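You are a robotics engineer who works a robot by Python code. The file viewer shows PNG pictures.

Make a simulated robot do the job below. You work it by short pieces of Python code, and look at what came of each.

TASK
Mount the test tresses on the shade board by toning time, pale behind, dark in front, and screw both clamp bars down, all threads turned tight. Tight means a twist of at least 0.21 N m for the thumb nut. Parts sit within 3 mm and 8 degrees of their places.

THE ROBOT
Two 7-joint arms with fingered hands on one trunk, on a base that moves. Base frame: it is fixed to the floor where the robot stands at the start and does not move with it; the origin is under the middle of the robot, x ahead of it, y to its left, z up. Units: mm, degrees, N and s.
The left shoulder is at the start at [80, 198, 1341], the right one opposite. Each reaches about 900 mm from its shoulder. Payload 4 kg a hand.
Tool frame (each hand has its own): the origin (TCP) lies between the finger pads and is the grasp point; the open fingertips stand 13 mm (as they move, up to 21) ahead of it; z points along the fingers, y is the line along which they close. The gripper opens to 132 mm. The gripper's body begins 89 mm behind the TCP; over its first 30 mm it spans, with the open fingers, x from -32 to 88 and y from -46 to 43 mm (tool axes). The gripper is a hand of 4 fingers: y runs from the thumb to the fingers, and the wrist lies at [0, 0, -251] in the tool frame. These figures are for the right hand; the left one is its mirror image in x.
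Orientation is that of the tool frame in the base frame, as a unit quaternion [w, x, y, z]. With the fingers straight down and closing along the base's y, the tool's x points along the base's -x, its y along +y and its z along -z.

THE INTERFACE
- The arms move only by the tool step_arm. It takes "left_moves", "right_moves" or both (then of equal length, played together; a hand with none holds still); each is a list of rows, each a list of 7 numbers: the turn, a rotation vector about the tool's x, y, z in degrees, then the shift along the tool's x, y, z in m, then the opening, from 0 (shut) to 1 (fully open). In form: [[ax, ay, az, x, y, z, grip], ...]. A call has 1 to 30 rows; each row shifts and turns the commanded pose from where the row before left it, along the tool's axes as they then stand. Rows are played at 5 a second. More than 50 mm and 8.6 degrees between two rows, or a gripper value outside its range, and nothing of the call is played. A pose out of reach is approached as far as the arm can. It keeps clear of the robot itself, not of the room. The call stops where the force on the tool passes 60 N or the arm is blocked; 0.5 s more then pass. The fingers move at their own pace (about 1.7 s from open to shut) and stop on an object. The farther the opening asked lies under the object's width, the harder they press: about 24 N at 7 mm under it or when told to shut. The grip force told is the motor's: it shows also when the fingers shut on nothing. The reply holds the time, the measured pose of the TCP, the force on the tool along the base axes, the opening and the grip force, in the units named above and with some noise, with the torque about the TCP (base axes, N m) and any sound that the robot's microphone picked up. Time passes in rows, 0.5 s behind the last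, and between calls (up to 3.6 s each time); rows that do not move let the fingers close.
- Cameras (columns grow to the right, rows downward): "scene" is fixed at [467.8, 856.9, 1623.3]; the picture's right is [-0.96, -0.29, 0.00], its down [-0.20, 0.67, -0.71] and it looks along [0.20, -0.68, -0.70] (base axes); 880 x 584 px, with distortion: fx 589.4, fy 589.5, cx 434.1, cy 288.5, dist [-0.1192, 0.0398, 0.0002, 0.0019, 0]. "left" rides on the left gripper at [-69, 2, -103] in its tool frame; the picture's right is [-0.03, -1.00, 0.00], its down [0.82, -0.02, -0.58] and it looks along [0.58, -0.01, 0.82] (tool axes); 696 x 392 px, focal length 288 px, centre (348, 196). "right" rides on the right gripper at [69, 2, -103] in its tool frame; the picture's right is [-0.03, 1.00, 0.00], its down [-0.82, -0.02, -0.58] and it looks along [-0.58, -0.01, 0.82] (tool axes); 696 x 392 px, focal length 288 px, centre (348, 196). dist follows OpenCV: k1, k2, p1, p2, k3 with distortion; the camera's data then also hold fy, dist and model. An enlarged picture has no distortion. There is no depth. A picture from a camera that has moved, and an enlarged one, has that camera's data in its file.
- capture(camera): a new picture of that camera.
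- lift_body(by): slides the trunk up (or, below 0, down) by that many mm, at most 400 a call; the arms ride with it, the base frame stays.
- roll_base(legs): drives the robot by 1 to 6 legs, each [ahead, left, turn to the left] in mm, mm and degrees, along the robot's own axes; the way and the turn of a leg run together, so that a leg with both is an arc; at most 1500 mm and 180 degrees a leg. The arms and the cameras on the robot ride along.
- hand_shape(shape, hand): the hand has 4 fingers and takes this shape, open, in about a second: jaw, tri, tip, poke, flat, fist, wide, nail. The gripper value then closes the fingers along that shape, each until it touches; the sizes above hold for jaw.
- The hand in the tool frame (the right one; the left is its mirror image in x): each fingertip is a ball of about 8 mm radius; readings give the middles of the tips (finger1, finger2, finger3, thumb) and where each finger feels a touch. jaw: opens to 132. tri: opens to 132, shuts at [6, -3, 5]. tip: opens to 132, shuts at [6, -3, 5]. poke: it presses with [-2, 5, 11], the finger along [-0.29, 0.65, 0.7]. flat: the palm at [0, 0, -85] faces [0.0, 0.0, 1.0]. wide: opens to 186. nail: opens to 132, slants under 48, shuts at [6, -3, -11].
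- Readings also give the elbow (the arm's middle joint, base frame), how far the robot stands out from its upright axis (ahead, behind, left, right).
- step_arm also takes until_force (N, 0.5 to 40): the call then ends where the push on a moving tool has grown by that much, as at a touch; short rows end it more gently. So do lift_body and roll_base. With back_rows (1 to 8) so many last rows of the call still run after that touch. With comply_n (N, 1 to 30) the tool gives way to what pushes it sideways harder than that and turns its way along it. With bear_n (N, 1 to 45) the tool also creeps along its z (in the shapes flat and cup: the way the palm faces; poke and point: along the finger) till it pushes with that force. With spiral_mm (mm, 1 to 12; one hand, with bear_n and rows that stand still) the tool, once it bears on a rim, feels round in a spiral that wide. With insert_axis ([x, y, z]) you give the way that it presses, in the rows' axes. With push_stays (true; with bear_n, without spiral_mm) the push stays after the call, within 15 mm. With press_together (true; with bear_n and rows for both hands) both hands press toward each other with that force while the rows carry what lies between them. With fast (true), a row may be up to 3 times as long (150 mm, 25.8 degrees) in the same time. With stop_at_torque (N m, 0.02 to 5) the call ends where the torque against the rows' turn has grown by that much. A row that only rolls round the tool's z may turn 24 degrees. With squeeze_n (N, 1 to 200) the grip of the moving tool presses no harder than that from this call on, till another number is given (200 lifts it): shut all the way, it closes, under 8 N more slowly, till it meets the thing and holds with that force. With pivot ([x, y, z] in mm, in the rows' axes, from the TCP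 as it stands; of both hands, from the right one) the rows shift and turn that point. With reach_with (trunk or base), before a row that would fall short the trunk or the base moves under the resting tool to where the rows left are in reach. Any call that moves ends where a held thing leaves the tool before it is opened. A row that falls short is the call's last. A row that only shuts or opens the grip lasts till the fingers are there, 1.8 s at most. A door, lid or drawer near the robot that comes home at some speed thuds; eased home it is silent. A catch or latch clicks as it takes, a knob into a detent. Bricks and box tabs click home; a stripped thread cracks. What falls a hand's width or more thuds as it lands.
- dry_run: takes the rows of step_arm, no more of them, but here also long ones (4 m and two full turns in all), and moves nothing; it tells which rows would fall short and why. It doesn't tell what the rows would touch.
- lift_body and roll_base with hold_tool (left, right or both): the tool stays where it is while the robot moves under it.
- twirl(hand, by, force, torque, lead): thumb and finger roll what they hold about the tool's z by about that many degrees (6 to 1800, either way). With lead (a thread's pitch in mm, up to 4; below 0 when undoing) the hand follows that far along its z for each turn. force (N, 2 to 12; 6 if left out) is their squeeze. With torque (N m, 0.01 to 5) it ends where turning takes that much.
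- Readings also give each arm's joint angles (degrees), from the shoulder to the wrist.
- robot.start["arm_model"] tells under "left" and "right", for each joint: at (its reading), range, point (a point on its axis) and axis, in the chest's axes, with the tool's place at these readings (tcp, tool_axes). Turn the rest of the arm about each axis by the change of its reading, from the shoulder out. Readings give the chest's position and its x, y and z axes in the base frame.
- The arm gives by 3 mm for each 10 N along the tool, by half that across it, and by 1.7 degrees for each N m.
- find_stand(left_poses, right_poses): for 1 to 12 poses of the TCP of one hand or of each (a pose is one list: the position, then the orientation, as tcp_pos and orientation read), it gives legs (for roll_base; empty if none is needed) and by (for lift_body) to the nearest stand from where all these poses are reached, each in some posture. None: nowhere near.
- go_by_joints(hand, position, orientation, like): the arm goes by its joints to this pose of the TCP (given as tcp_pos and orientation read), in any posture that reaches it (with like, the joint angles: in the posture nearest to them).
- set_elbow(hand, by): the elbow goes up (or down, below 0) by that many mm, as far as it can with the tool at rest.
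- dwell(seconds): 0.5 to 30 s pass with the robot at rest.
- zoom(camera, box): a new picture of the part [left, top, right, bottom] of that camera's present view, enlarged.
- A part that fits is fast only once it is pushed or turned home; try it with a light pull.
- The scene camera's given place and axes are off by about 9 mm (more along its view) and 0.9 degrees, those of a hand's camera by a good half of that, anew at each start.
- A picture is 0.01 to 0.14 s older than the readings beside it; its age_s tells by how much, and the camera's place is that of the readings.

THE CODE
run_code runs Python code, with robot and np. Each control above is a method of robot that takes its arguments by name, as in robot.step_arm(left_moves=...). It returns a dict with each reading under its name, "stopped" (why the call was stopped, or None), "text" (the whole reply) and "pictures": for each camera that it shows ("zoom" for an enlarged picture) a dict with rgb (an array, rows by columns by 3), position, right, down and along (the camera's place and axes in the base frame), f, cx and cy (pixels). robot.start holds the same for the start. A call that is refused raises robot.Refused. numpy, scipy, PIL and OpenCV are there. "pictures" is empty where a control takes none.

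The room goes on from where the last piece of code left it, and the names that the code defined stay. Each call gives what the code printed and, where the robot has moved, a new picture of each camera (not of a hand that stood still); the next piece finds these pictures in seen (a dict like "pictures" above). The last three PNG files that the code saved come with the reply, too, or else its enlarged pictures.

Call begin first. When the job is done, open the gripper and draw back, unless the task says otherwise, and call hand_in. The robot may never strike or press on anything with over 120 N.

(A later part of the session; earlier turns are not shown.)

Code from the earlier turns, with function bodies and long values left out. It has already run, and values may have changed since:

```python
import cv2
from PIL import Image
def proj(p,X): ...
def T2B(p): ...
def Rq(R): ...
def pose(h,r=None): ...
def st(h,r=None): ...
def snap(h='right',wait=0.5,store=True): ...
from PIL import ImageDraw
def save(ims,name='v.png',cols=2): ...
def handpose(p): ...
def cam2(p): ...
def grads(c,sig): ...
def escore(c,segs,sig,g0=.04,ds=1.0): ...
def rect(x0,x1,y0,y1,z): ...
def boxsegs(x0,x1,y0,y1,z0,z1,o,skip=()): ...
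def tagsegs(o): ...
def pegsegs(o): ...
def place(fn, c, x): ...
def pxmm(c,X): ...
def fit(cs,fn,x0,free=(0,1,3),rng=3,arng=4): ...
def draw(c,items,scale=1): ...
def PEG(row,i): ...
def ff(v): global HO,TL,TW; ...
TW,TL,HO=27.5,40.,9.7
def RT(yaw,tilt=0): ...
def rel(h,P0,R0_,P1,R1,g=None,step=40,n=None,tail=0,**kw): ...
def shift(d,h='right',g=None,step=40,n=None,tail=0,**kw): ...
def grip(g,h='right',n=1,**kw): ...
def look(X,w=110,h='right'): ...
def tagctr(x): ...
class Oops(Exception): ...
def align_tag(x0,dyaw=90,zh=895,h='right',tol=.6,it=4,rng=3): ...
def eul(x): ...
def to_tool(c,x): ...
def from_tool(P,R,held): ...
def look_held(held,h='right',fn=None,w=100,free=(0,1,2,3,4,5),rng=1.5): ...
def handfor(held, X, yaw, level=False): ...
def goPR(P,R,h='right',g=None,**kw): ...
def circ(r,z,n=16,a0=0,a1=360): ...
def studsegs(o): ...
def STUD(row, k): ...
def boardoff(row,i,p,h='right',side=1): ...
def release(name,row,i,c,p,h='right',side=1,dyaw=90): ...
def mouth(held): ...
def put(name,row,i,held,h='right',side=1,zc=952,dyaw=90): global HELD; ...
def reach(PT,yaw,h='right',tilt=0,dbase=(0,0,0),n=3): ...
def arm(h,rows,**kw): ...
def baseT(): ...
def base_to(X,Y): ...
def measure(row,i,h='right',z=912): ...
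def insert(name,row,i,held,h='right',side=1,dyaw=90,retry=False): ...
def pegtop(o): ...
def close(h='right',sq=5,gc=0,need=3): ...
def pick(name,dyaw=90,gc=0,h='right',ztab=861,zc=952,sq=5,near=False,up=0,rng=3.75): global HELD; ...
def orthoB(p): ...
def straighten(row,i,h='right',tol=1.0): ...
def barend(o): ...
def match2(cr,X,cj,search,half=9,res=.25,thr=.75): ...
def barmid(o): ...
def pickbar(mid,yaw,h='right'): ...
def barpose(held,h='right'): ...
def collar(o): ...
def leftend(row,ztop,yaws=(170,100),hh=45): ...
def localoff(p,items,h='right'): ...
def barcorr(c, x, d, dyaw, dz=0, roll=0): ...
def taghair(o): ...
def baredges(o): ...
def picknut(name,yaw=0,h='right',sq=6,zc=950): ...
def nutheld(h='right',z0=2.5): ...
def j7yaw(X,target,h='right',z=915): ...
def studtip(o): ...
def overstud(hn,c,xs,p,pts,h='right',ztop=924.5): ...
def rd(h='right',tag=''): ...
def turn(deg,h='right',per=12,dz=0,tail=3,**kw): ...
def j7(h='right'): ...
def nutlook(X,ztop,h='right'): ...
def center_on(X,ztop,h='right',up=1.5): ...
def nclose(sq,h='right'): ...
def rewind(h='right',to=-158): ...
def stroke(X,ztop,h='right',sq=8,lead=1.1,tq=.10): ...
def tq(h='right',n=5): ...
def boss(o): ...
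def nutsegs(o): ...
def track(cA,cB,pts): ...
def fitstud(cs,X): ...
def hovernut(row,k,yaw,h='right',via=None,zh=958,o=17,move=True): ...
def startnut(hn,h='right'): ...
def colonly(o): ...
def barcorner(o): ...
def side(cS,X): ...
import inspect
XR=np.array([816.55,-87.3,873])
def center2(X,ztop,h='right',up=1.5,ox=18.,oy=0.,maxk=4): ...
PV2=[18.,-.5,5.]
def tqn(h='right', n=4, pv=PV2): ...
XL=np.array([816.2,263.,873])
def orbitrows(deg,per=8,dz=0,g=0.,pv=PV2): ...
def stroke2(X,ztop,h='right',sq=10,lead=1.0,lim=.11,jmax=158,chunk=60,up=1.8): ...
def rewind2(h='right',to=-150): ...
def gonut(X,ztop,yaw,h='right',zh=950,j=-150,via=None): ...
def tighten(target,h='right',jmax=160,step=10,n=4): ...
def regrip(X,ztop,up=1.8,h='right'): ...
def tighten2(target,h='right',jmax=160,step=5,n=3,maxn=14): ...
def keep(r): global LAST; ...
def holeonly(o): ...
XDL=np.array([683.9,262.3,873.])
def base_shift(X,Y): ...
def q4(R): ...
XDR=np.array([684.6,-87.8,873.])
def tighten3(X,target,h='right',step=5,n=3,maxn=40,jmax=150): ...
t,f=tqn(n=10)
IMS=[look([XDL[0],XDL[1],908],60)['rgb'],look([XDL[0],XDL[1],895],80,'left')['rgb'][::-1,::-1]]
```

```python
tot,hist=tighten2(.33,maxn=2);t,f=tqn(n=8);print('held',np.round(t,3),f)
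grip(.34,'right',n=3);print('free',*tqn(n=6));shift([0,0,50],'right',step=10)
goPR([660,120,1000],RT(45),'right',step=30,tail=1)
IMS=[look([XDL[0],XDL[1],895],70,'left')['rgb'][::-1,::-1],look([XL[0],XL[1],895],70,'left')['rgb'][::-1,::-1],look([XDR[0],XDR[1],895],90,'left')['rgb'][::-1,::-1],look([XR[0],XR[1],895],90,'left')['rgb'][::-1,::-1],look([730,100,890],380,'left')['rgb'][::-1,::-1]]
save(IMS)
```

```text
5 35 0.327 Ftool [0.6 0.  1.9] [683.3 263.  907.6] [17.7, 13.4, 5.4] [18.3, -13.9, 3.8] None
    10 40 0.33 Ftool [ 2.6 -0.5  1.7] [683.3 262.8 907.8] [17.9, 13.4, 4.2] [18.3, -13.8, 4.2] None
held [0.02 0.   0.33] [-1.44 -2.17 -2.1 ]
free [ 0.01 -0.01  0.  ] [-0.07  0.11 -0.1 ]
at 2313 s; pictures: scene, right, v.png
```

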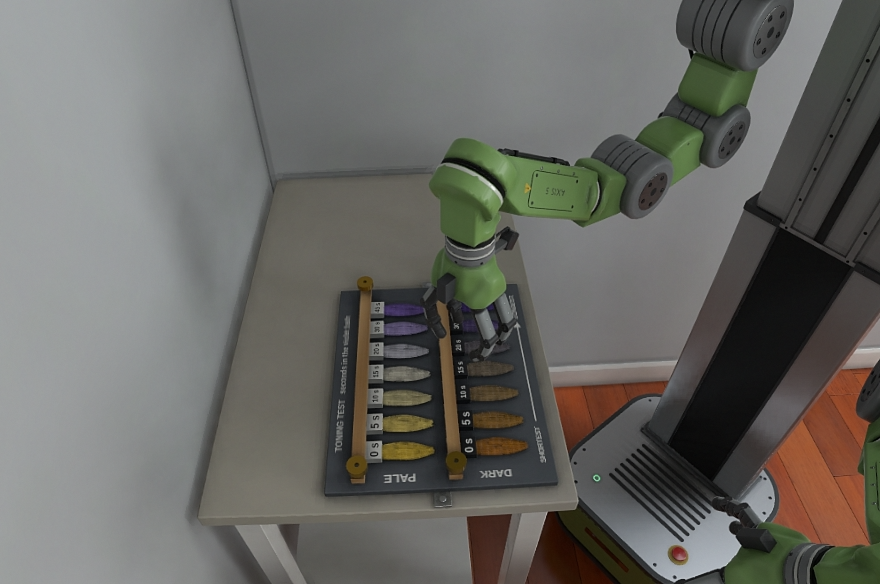

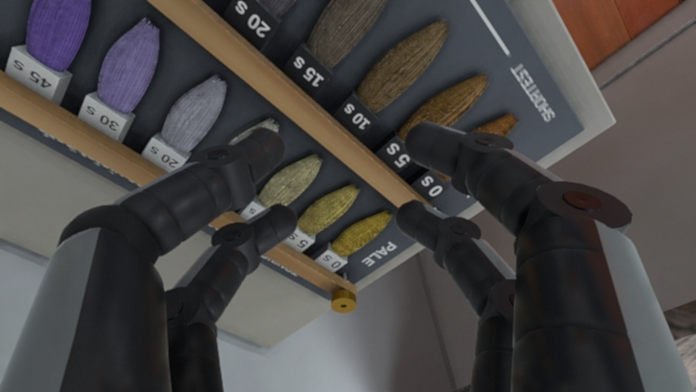

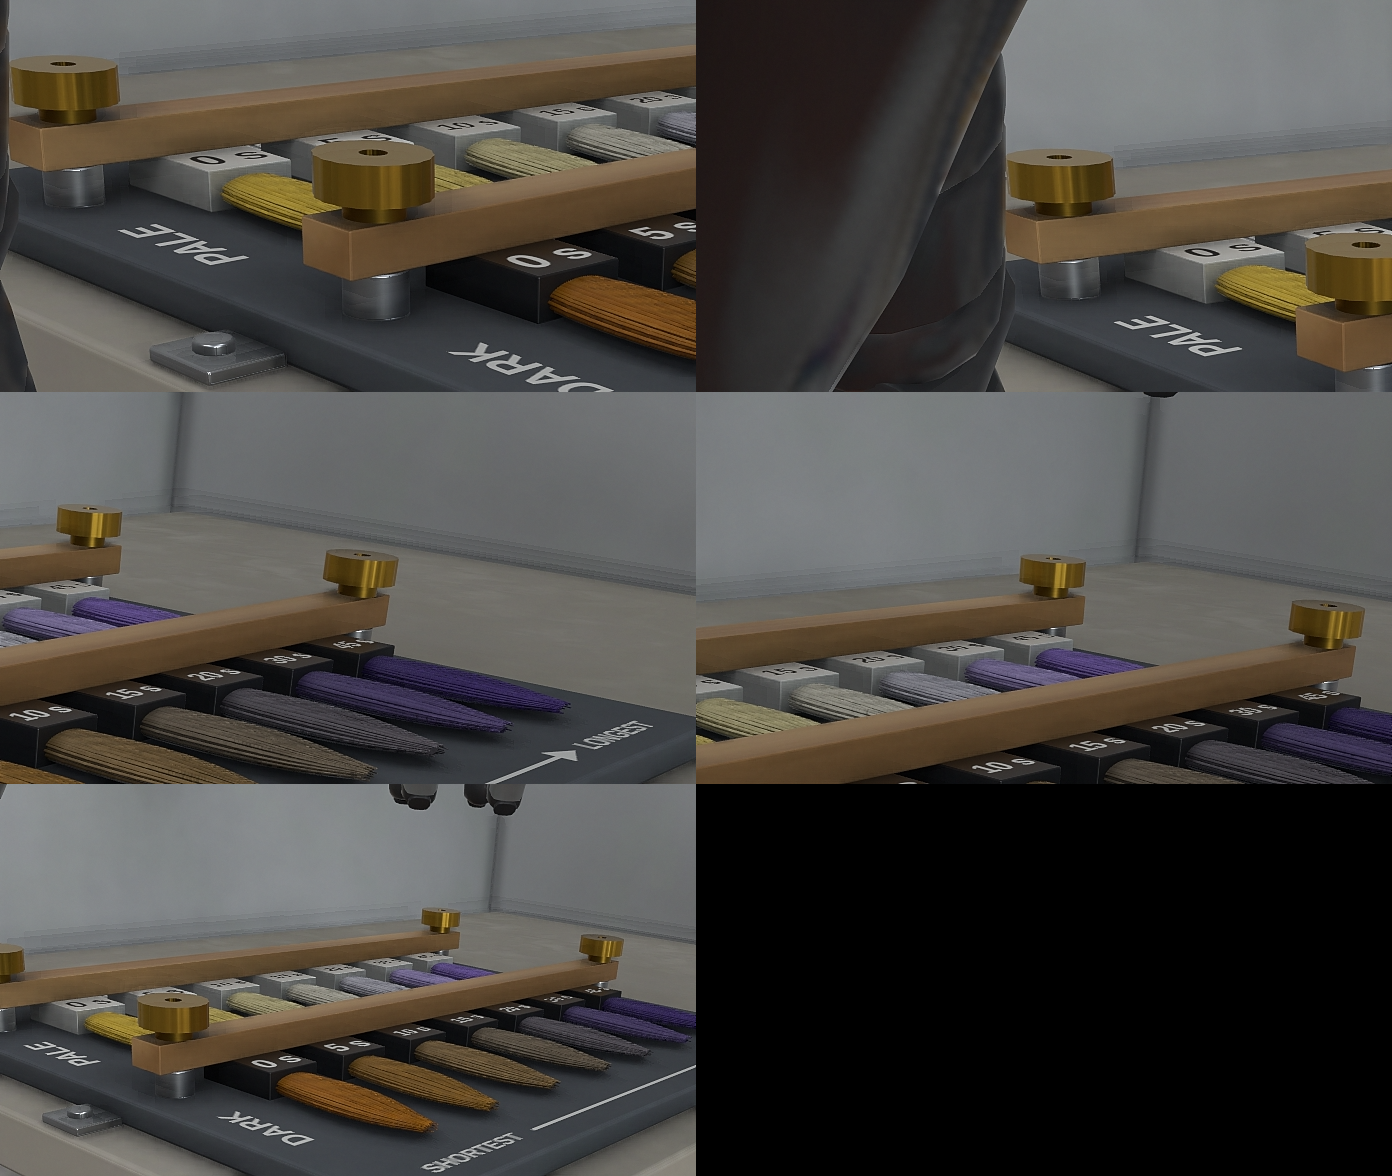

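```python
goPR([790,-40,965],RT(95),'right',step=30)
x=gonut(XR,911,105,zh=950,j=None)
x=regrip(XR,911)
def flute(X):
    c=look([X[0],X[1],908],50);x,s=fit(c,nutsegs,[X[0],X[1],911,0],free=(0,1),rng=1.5)
    G=cv2.GaussianBlur(c['rgb'].astype(np.float32),(0,0),1.);Y=G[...,0]+G[...,1]-2*G[...,2]
    a0=np.arctan2(*(x[:2]-c['position'][:2])[::-1]);th=a0+np.radians(np.arange(-52,52.1,1.));rr=np.arange(12,16,.05);E=[]
    for a in th:
        uv=np.array([proj(c,np.array([x[0]+r*np.cos(a),x[1]+r*np.sin(a),911.])) for r in rr],np.float32)
        v=cv2.remap(Y,uv[:,:1].copy(),uv[:,1:].copy(),cv2.INTER_LINEAR)[:,0];g=np.clip(-np.gradient(v),0,None)**3;E.append((g*rr).sum()/g.sum())
    d=th-a0;A=np.c_[np.ones_like(d),d,d*d,np.cos(18*th),np.sin(18*th)];k=np.linalg.lstsq(A,np.array(E),rcond=None)[0]
    return round(np.degrees(np.arctan2(k[4],k[3]))/18,1),round(np.hypot(k[3],k[4]),2),c
import cv2
ph0,am,c0=flute(XR);print('flute phase',ph0,am)
for k in range(9):
    turn(3,per=1.5,tail=1,pivot=PV2,stop_at_torque=.25);t,f=tqn(n=4);ph,am,c1=flute(XR);print(k,round(t[2],3),np.round(f,1),'phase',ph,am)
    if t[2]>.265 or np.hypot(f[0],f[1])>5: break
save([c0,c1])
```

```text
seen [816.61 -87.11 910.83] 0.77
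right T [811.97 -70.24 915.4 ] ypr [104.75  -0.16  -0.01] F [-0.35 -0.09  0.3 ] gap 44.9 gf 0.0 q [29.3, 17.7, 49.8, 33.3, 136.0, 125.3, -53.0]
  nut [817.66 -86.03 911.45] 0.77 err [-0.33 -0.29 -0.72]
  grip 23.3 [[18.1, 17.8, 5.1], [-18.1, 3.8, 4.3], [-17.9, -6.6, 3.6], [17.6, -19.5, 3.8]] [[18.8, 14.6, 4.2], None, None, [18.2, -14.0, 3.7]] [ 0.02  0.01 -0.12] [-0.86  1.62  0.08]
flute phase -9.0 0.1
0 -0.024 [ 0.7 -0.6  0.4] phase -9.8 0.03
1 0.043 [ 0.1 -0.7 -0.2] phase -9.6 0.14
2 0.134 [ 1.3 -0.4  0. ] phase -8.2 0.08
3 0.169 [2.  0.1 0.3] phase 10.0 0.11
4 0.227 [1.  0.1 0.4] phase 7.5 0.09
5 0.292 [2.4 1.  0.2] phase 3.6 0.09
at 2346 s; pictures: scene, right, v.png
```

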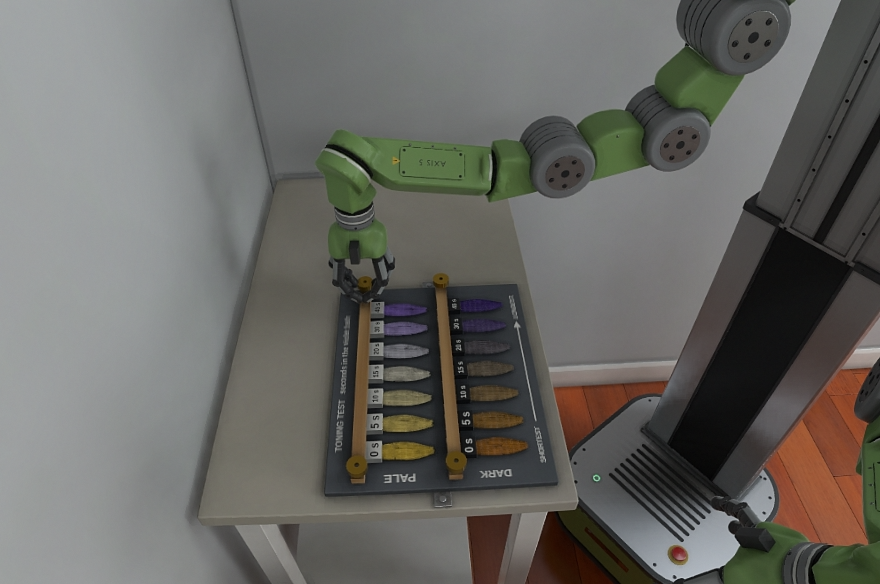

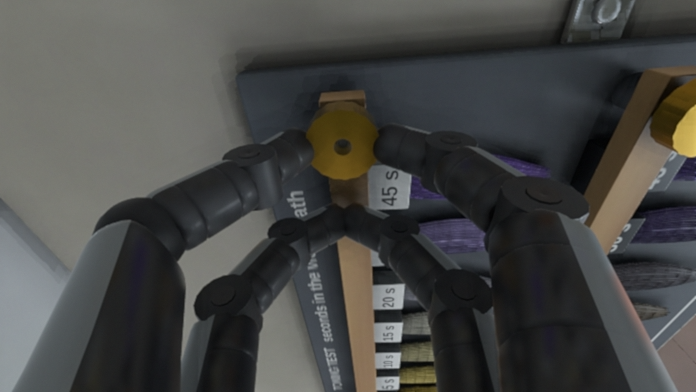

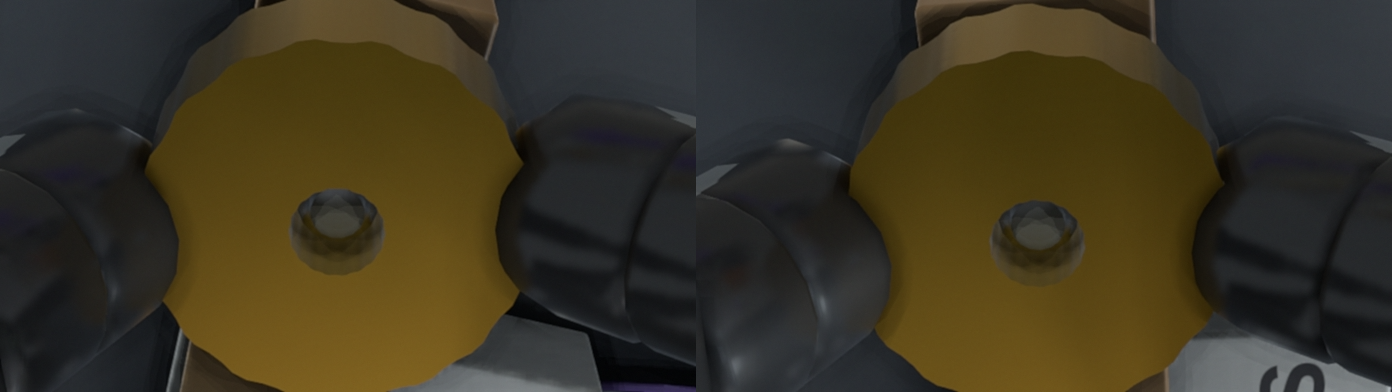

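```python
grip(.34,'right',n=3);shift([0,0,50],'right',step=10)
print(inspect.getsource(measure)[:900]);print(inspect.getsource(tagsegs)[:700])
OV=[]
for Y in (0,175):
    goPR([735,Y,1000],RT(0),'right',g=1.,step=30,tail=2)
    OV.append(cam2(snap('right',store=False)))
save([o['rgb'][::-1,::-1] for o in OV],cols=1)
```

```text
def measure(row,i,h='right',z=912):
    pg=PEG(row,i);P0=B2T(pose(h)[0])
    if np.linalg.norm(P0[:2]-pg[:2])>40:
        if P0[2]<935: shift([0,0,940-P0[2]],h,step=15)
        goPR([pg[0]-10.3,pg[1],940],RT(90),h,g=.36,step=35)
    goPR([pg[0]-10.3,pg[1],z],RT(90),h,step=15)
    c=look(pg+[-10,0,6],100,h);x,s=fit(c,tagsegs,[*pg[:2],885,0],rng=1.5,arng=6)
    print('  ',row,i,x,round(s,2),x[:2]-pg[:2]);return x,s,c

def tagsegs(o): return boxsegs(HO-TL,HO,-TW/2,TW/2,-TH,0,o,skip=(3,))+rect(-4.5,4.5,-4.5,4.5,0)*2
at 2356 s; pictures: scene, right, v.png
```

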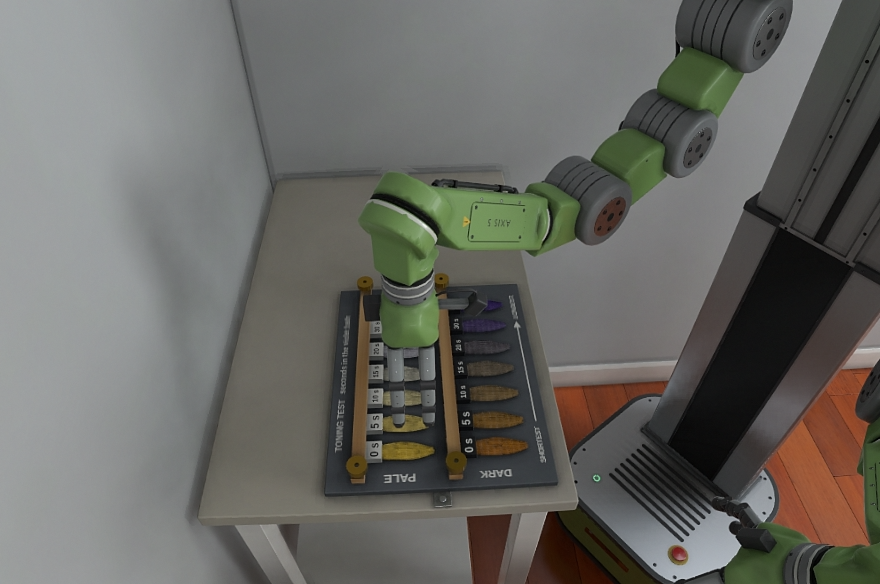

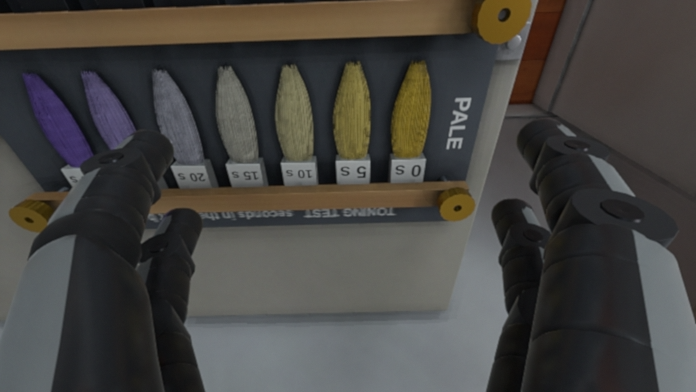

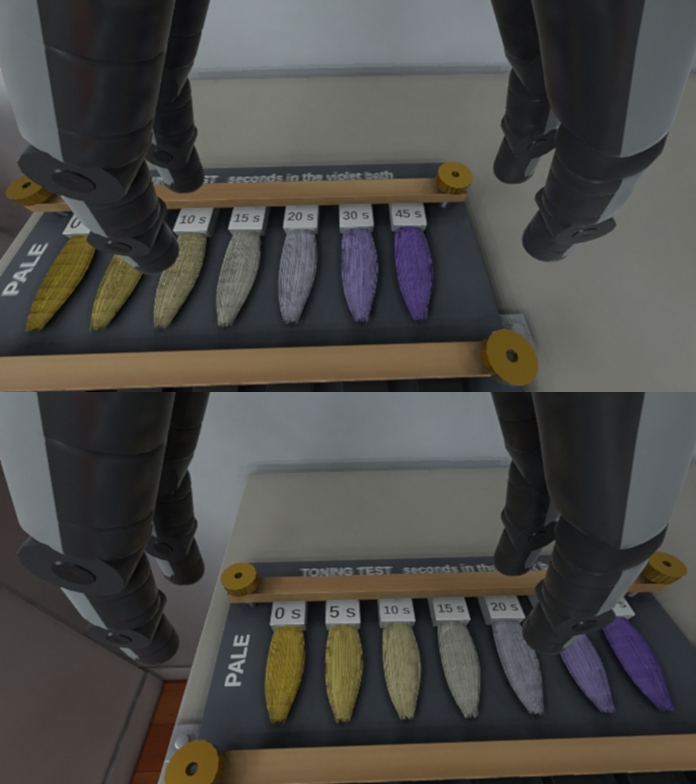

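```python
goPR([640,90,1060],RT(0),'right',g=1.,step=30,tail=2)
c=cam2(snap('right',store=False))
def orth(c,z,X0,X1,Y0,Y1,s):
    X=np.arange(X1,X0,-1/s);Y=np.arange(Y1,Y0,-1/s);YY,XX=np.meshgrid(Y,X)
    D=np.stack([XX,YY,np.full_like(XX,z)],-1)-c['position'];w=D@c['along']
    u=c['cx']+c['f']*(D@c['right'])/w;v=c['cy']+c['f']*(D@c['down'])/w
    return cv2.remap(c['rgb'],u.astype(np.float32),v.astype(np.float32),cv2.INTER_CUBIC)
s=3.;O=Image.fromarray(orth(c,885,560,850,-120,295,s));d=ImageDraw.Draw(O)
for row in 'PD':
    for i in range(7):
        pg=PEG(row,i);f=lambda x,y:((295-y)*s,(850-x)*s)
        d.line([f(pg[0]-9,pg[1]+TW/2),f(pg[0]+HO-TL,pg[1]+TW/2),f(pg[0]+HO-TL,pg[1]-TW/2),f(pg[0]-9,pg[1]-TW/2)],fill=(255,0,0))
        d.line([f(pg[0]-95,pg[1]),f(pg[0]-112,pg[1])],fill=(0,255,0))
O.save('v.png')
```

```text
at 2358 s; pictures: scene, right, v.png
```

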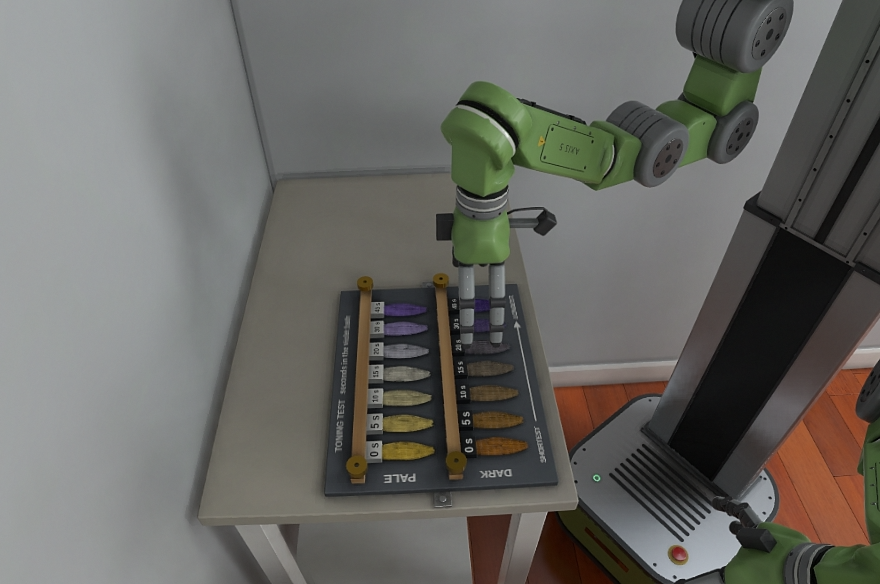

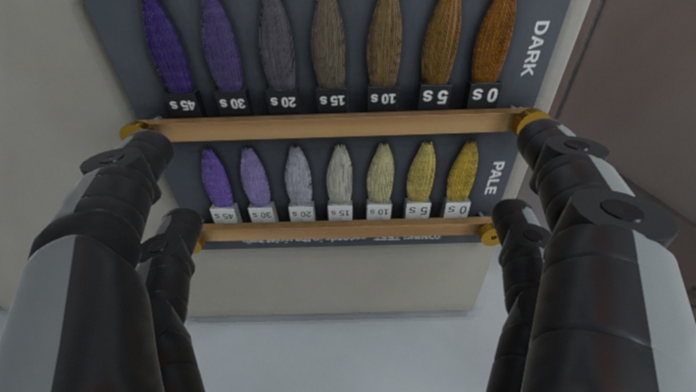

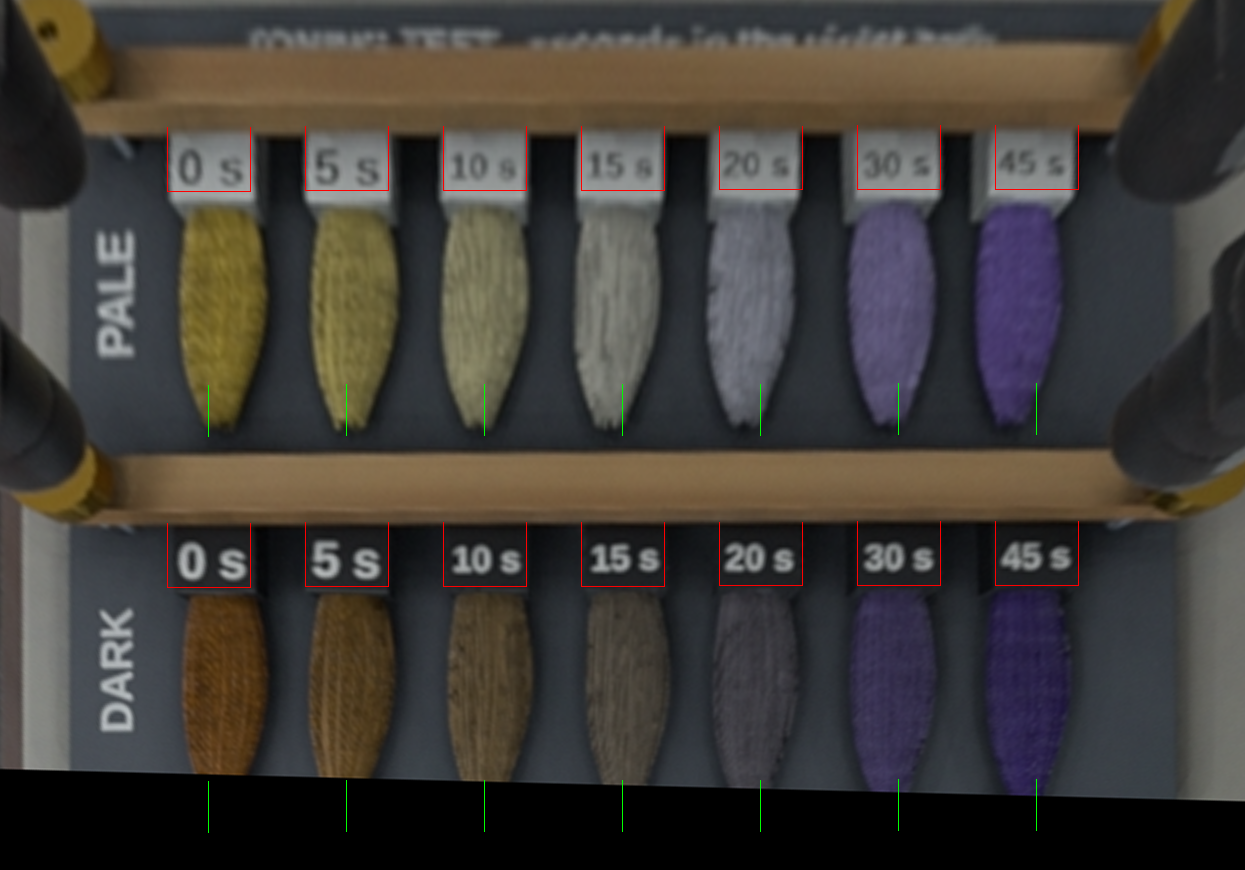

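```python
base_shift(20,-8);st('right');st('left')
r=keep(robot.dwell(seconds=3))
z=robot.zoom(camera='scene',box=[290,255,600,520])['pictures']['zoom'];save([z])
```

```text
None
base [18.94 -9.77 35.2 ]
right T [ 559.79  105.37 1053.  ] ypr [ 0.25 -0.26  0.19] F [-0.23 -0.34 -0.4 ] gap 131.8 gf 0.2 q [3.5, -11.2, 95.0, 35.0, 104.6, 165.1, 46.2]
left T [336.46 430.71 942.5 ] ypr [125.19 -16.47 -27.78] F [0.42 0.6  0.8 ] gap 130.8 gf 0.0 q [13.8, 3.8, 39.9, 68.8, 142.2, 162.3, -67.4]
at 2364 s; pictures: scene, right, left, v.png
```

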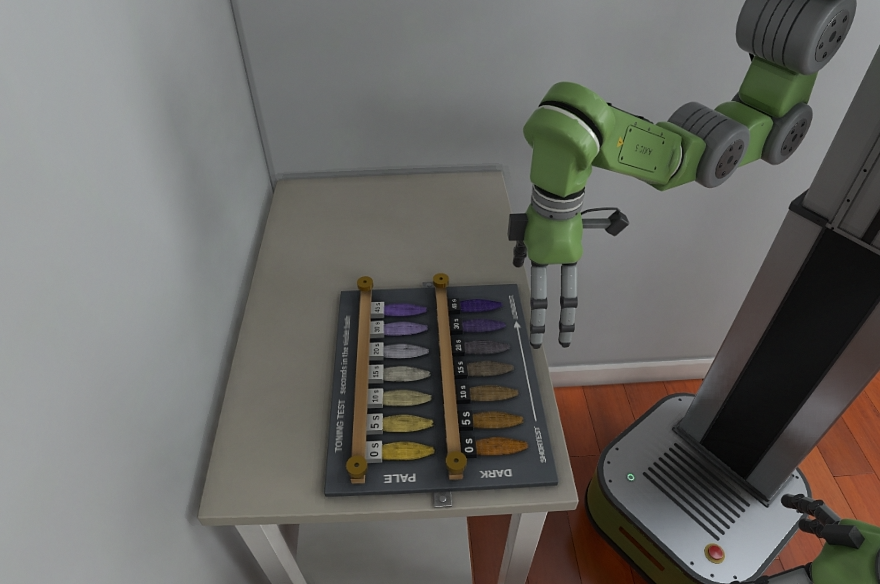

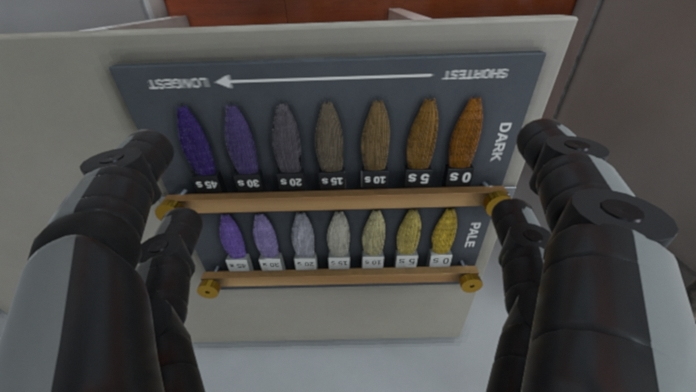

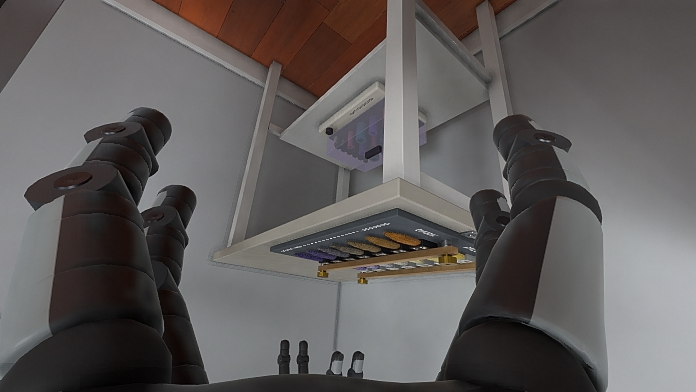

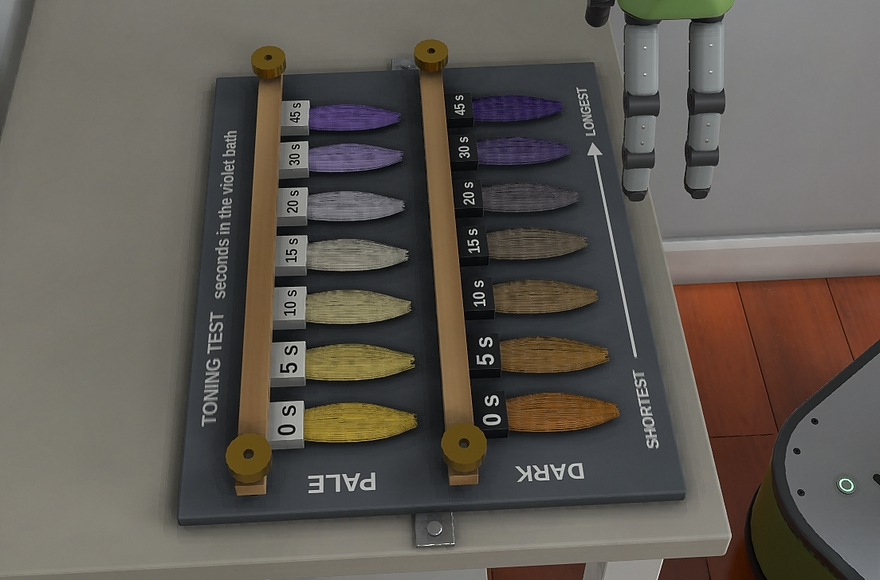

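Request:
hand_in()

```text
Handed in.
```

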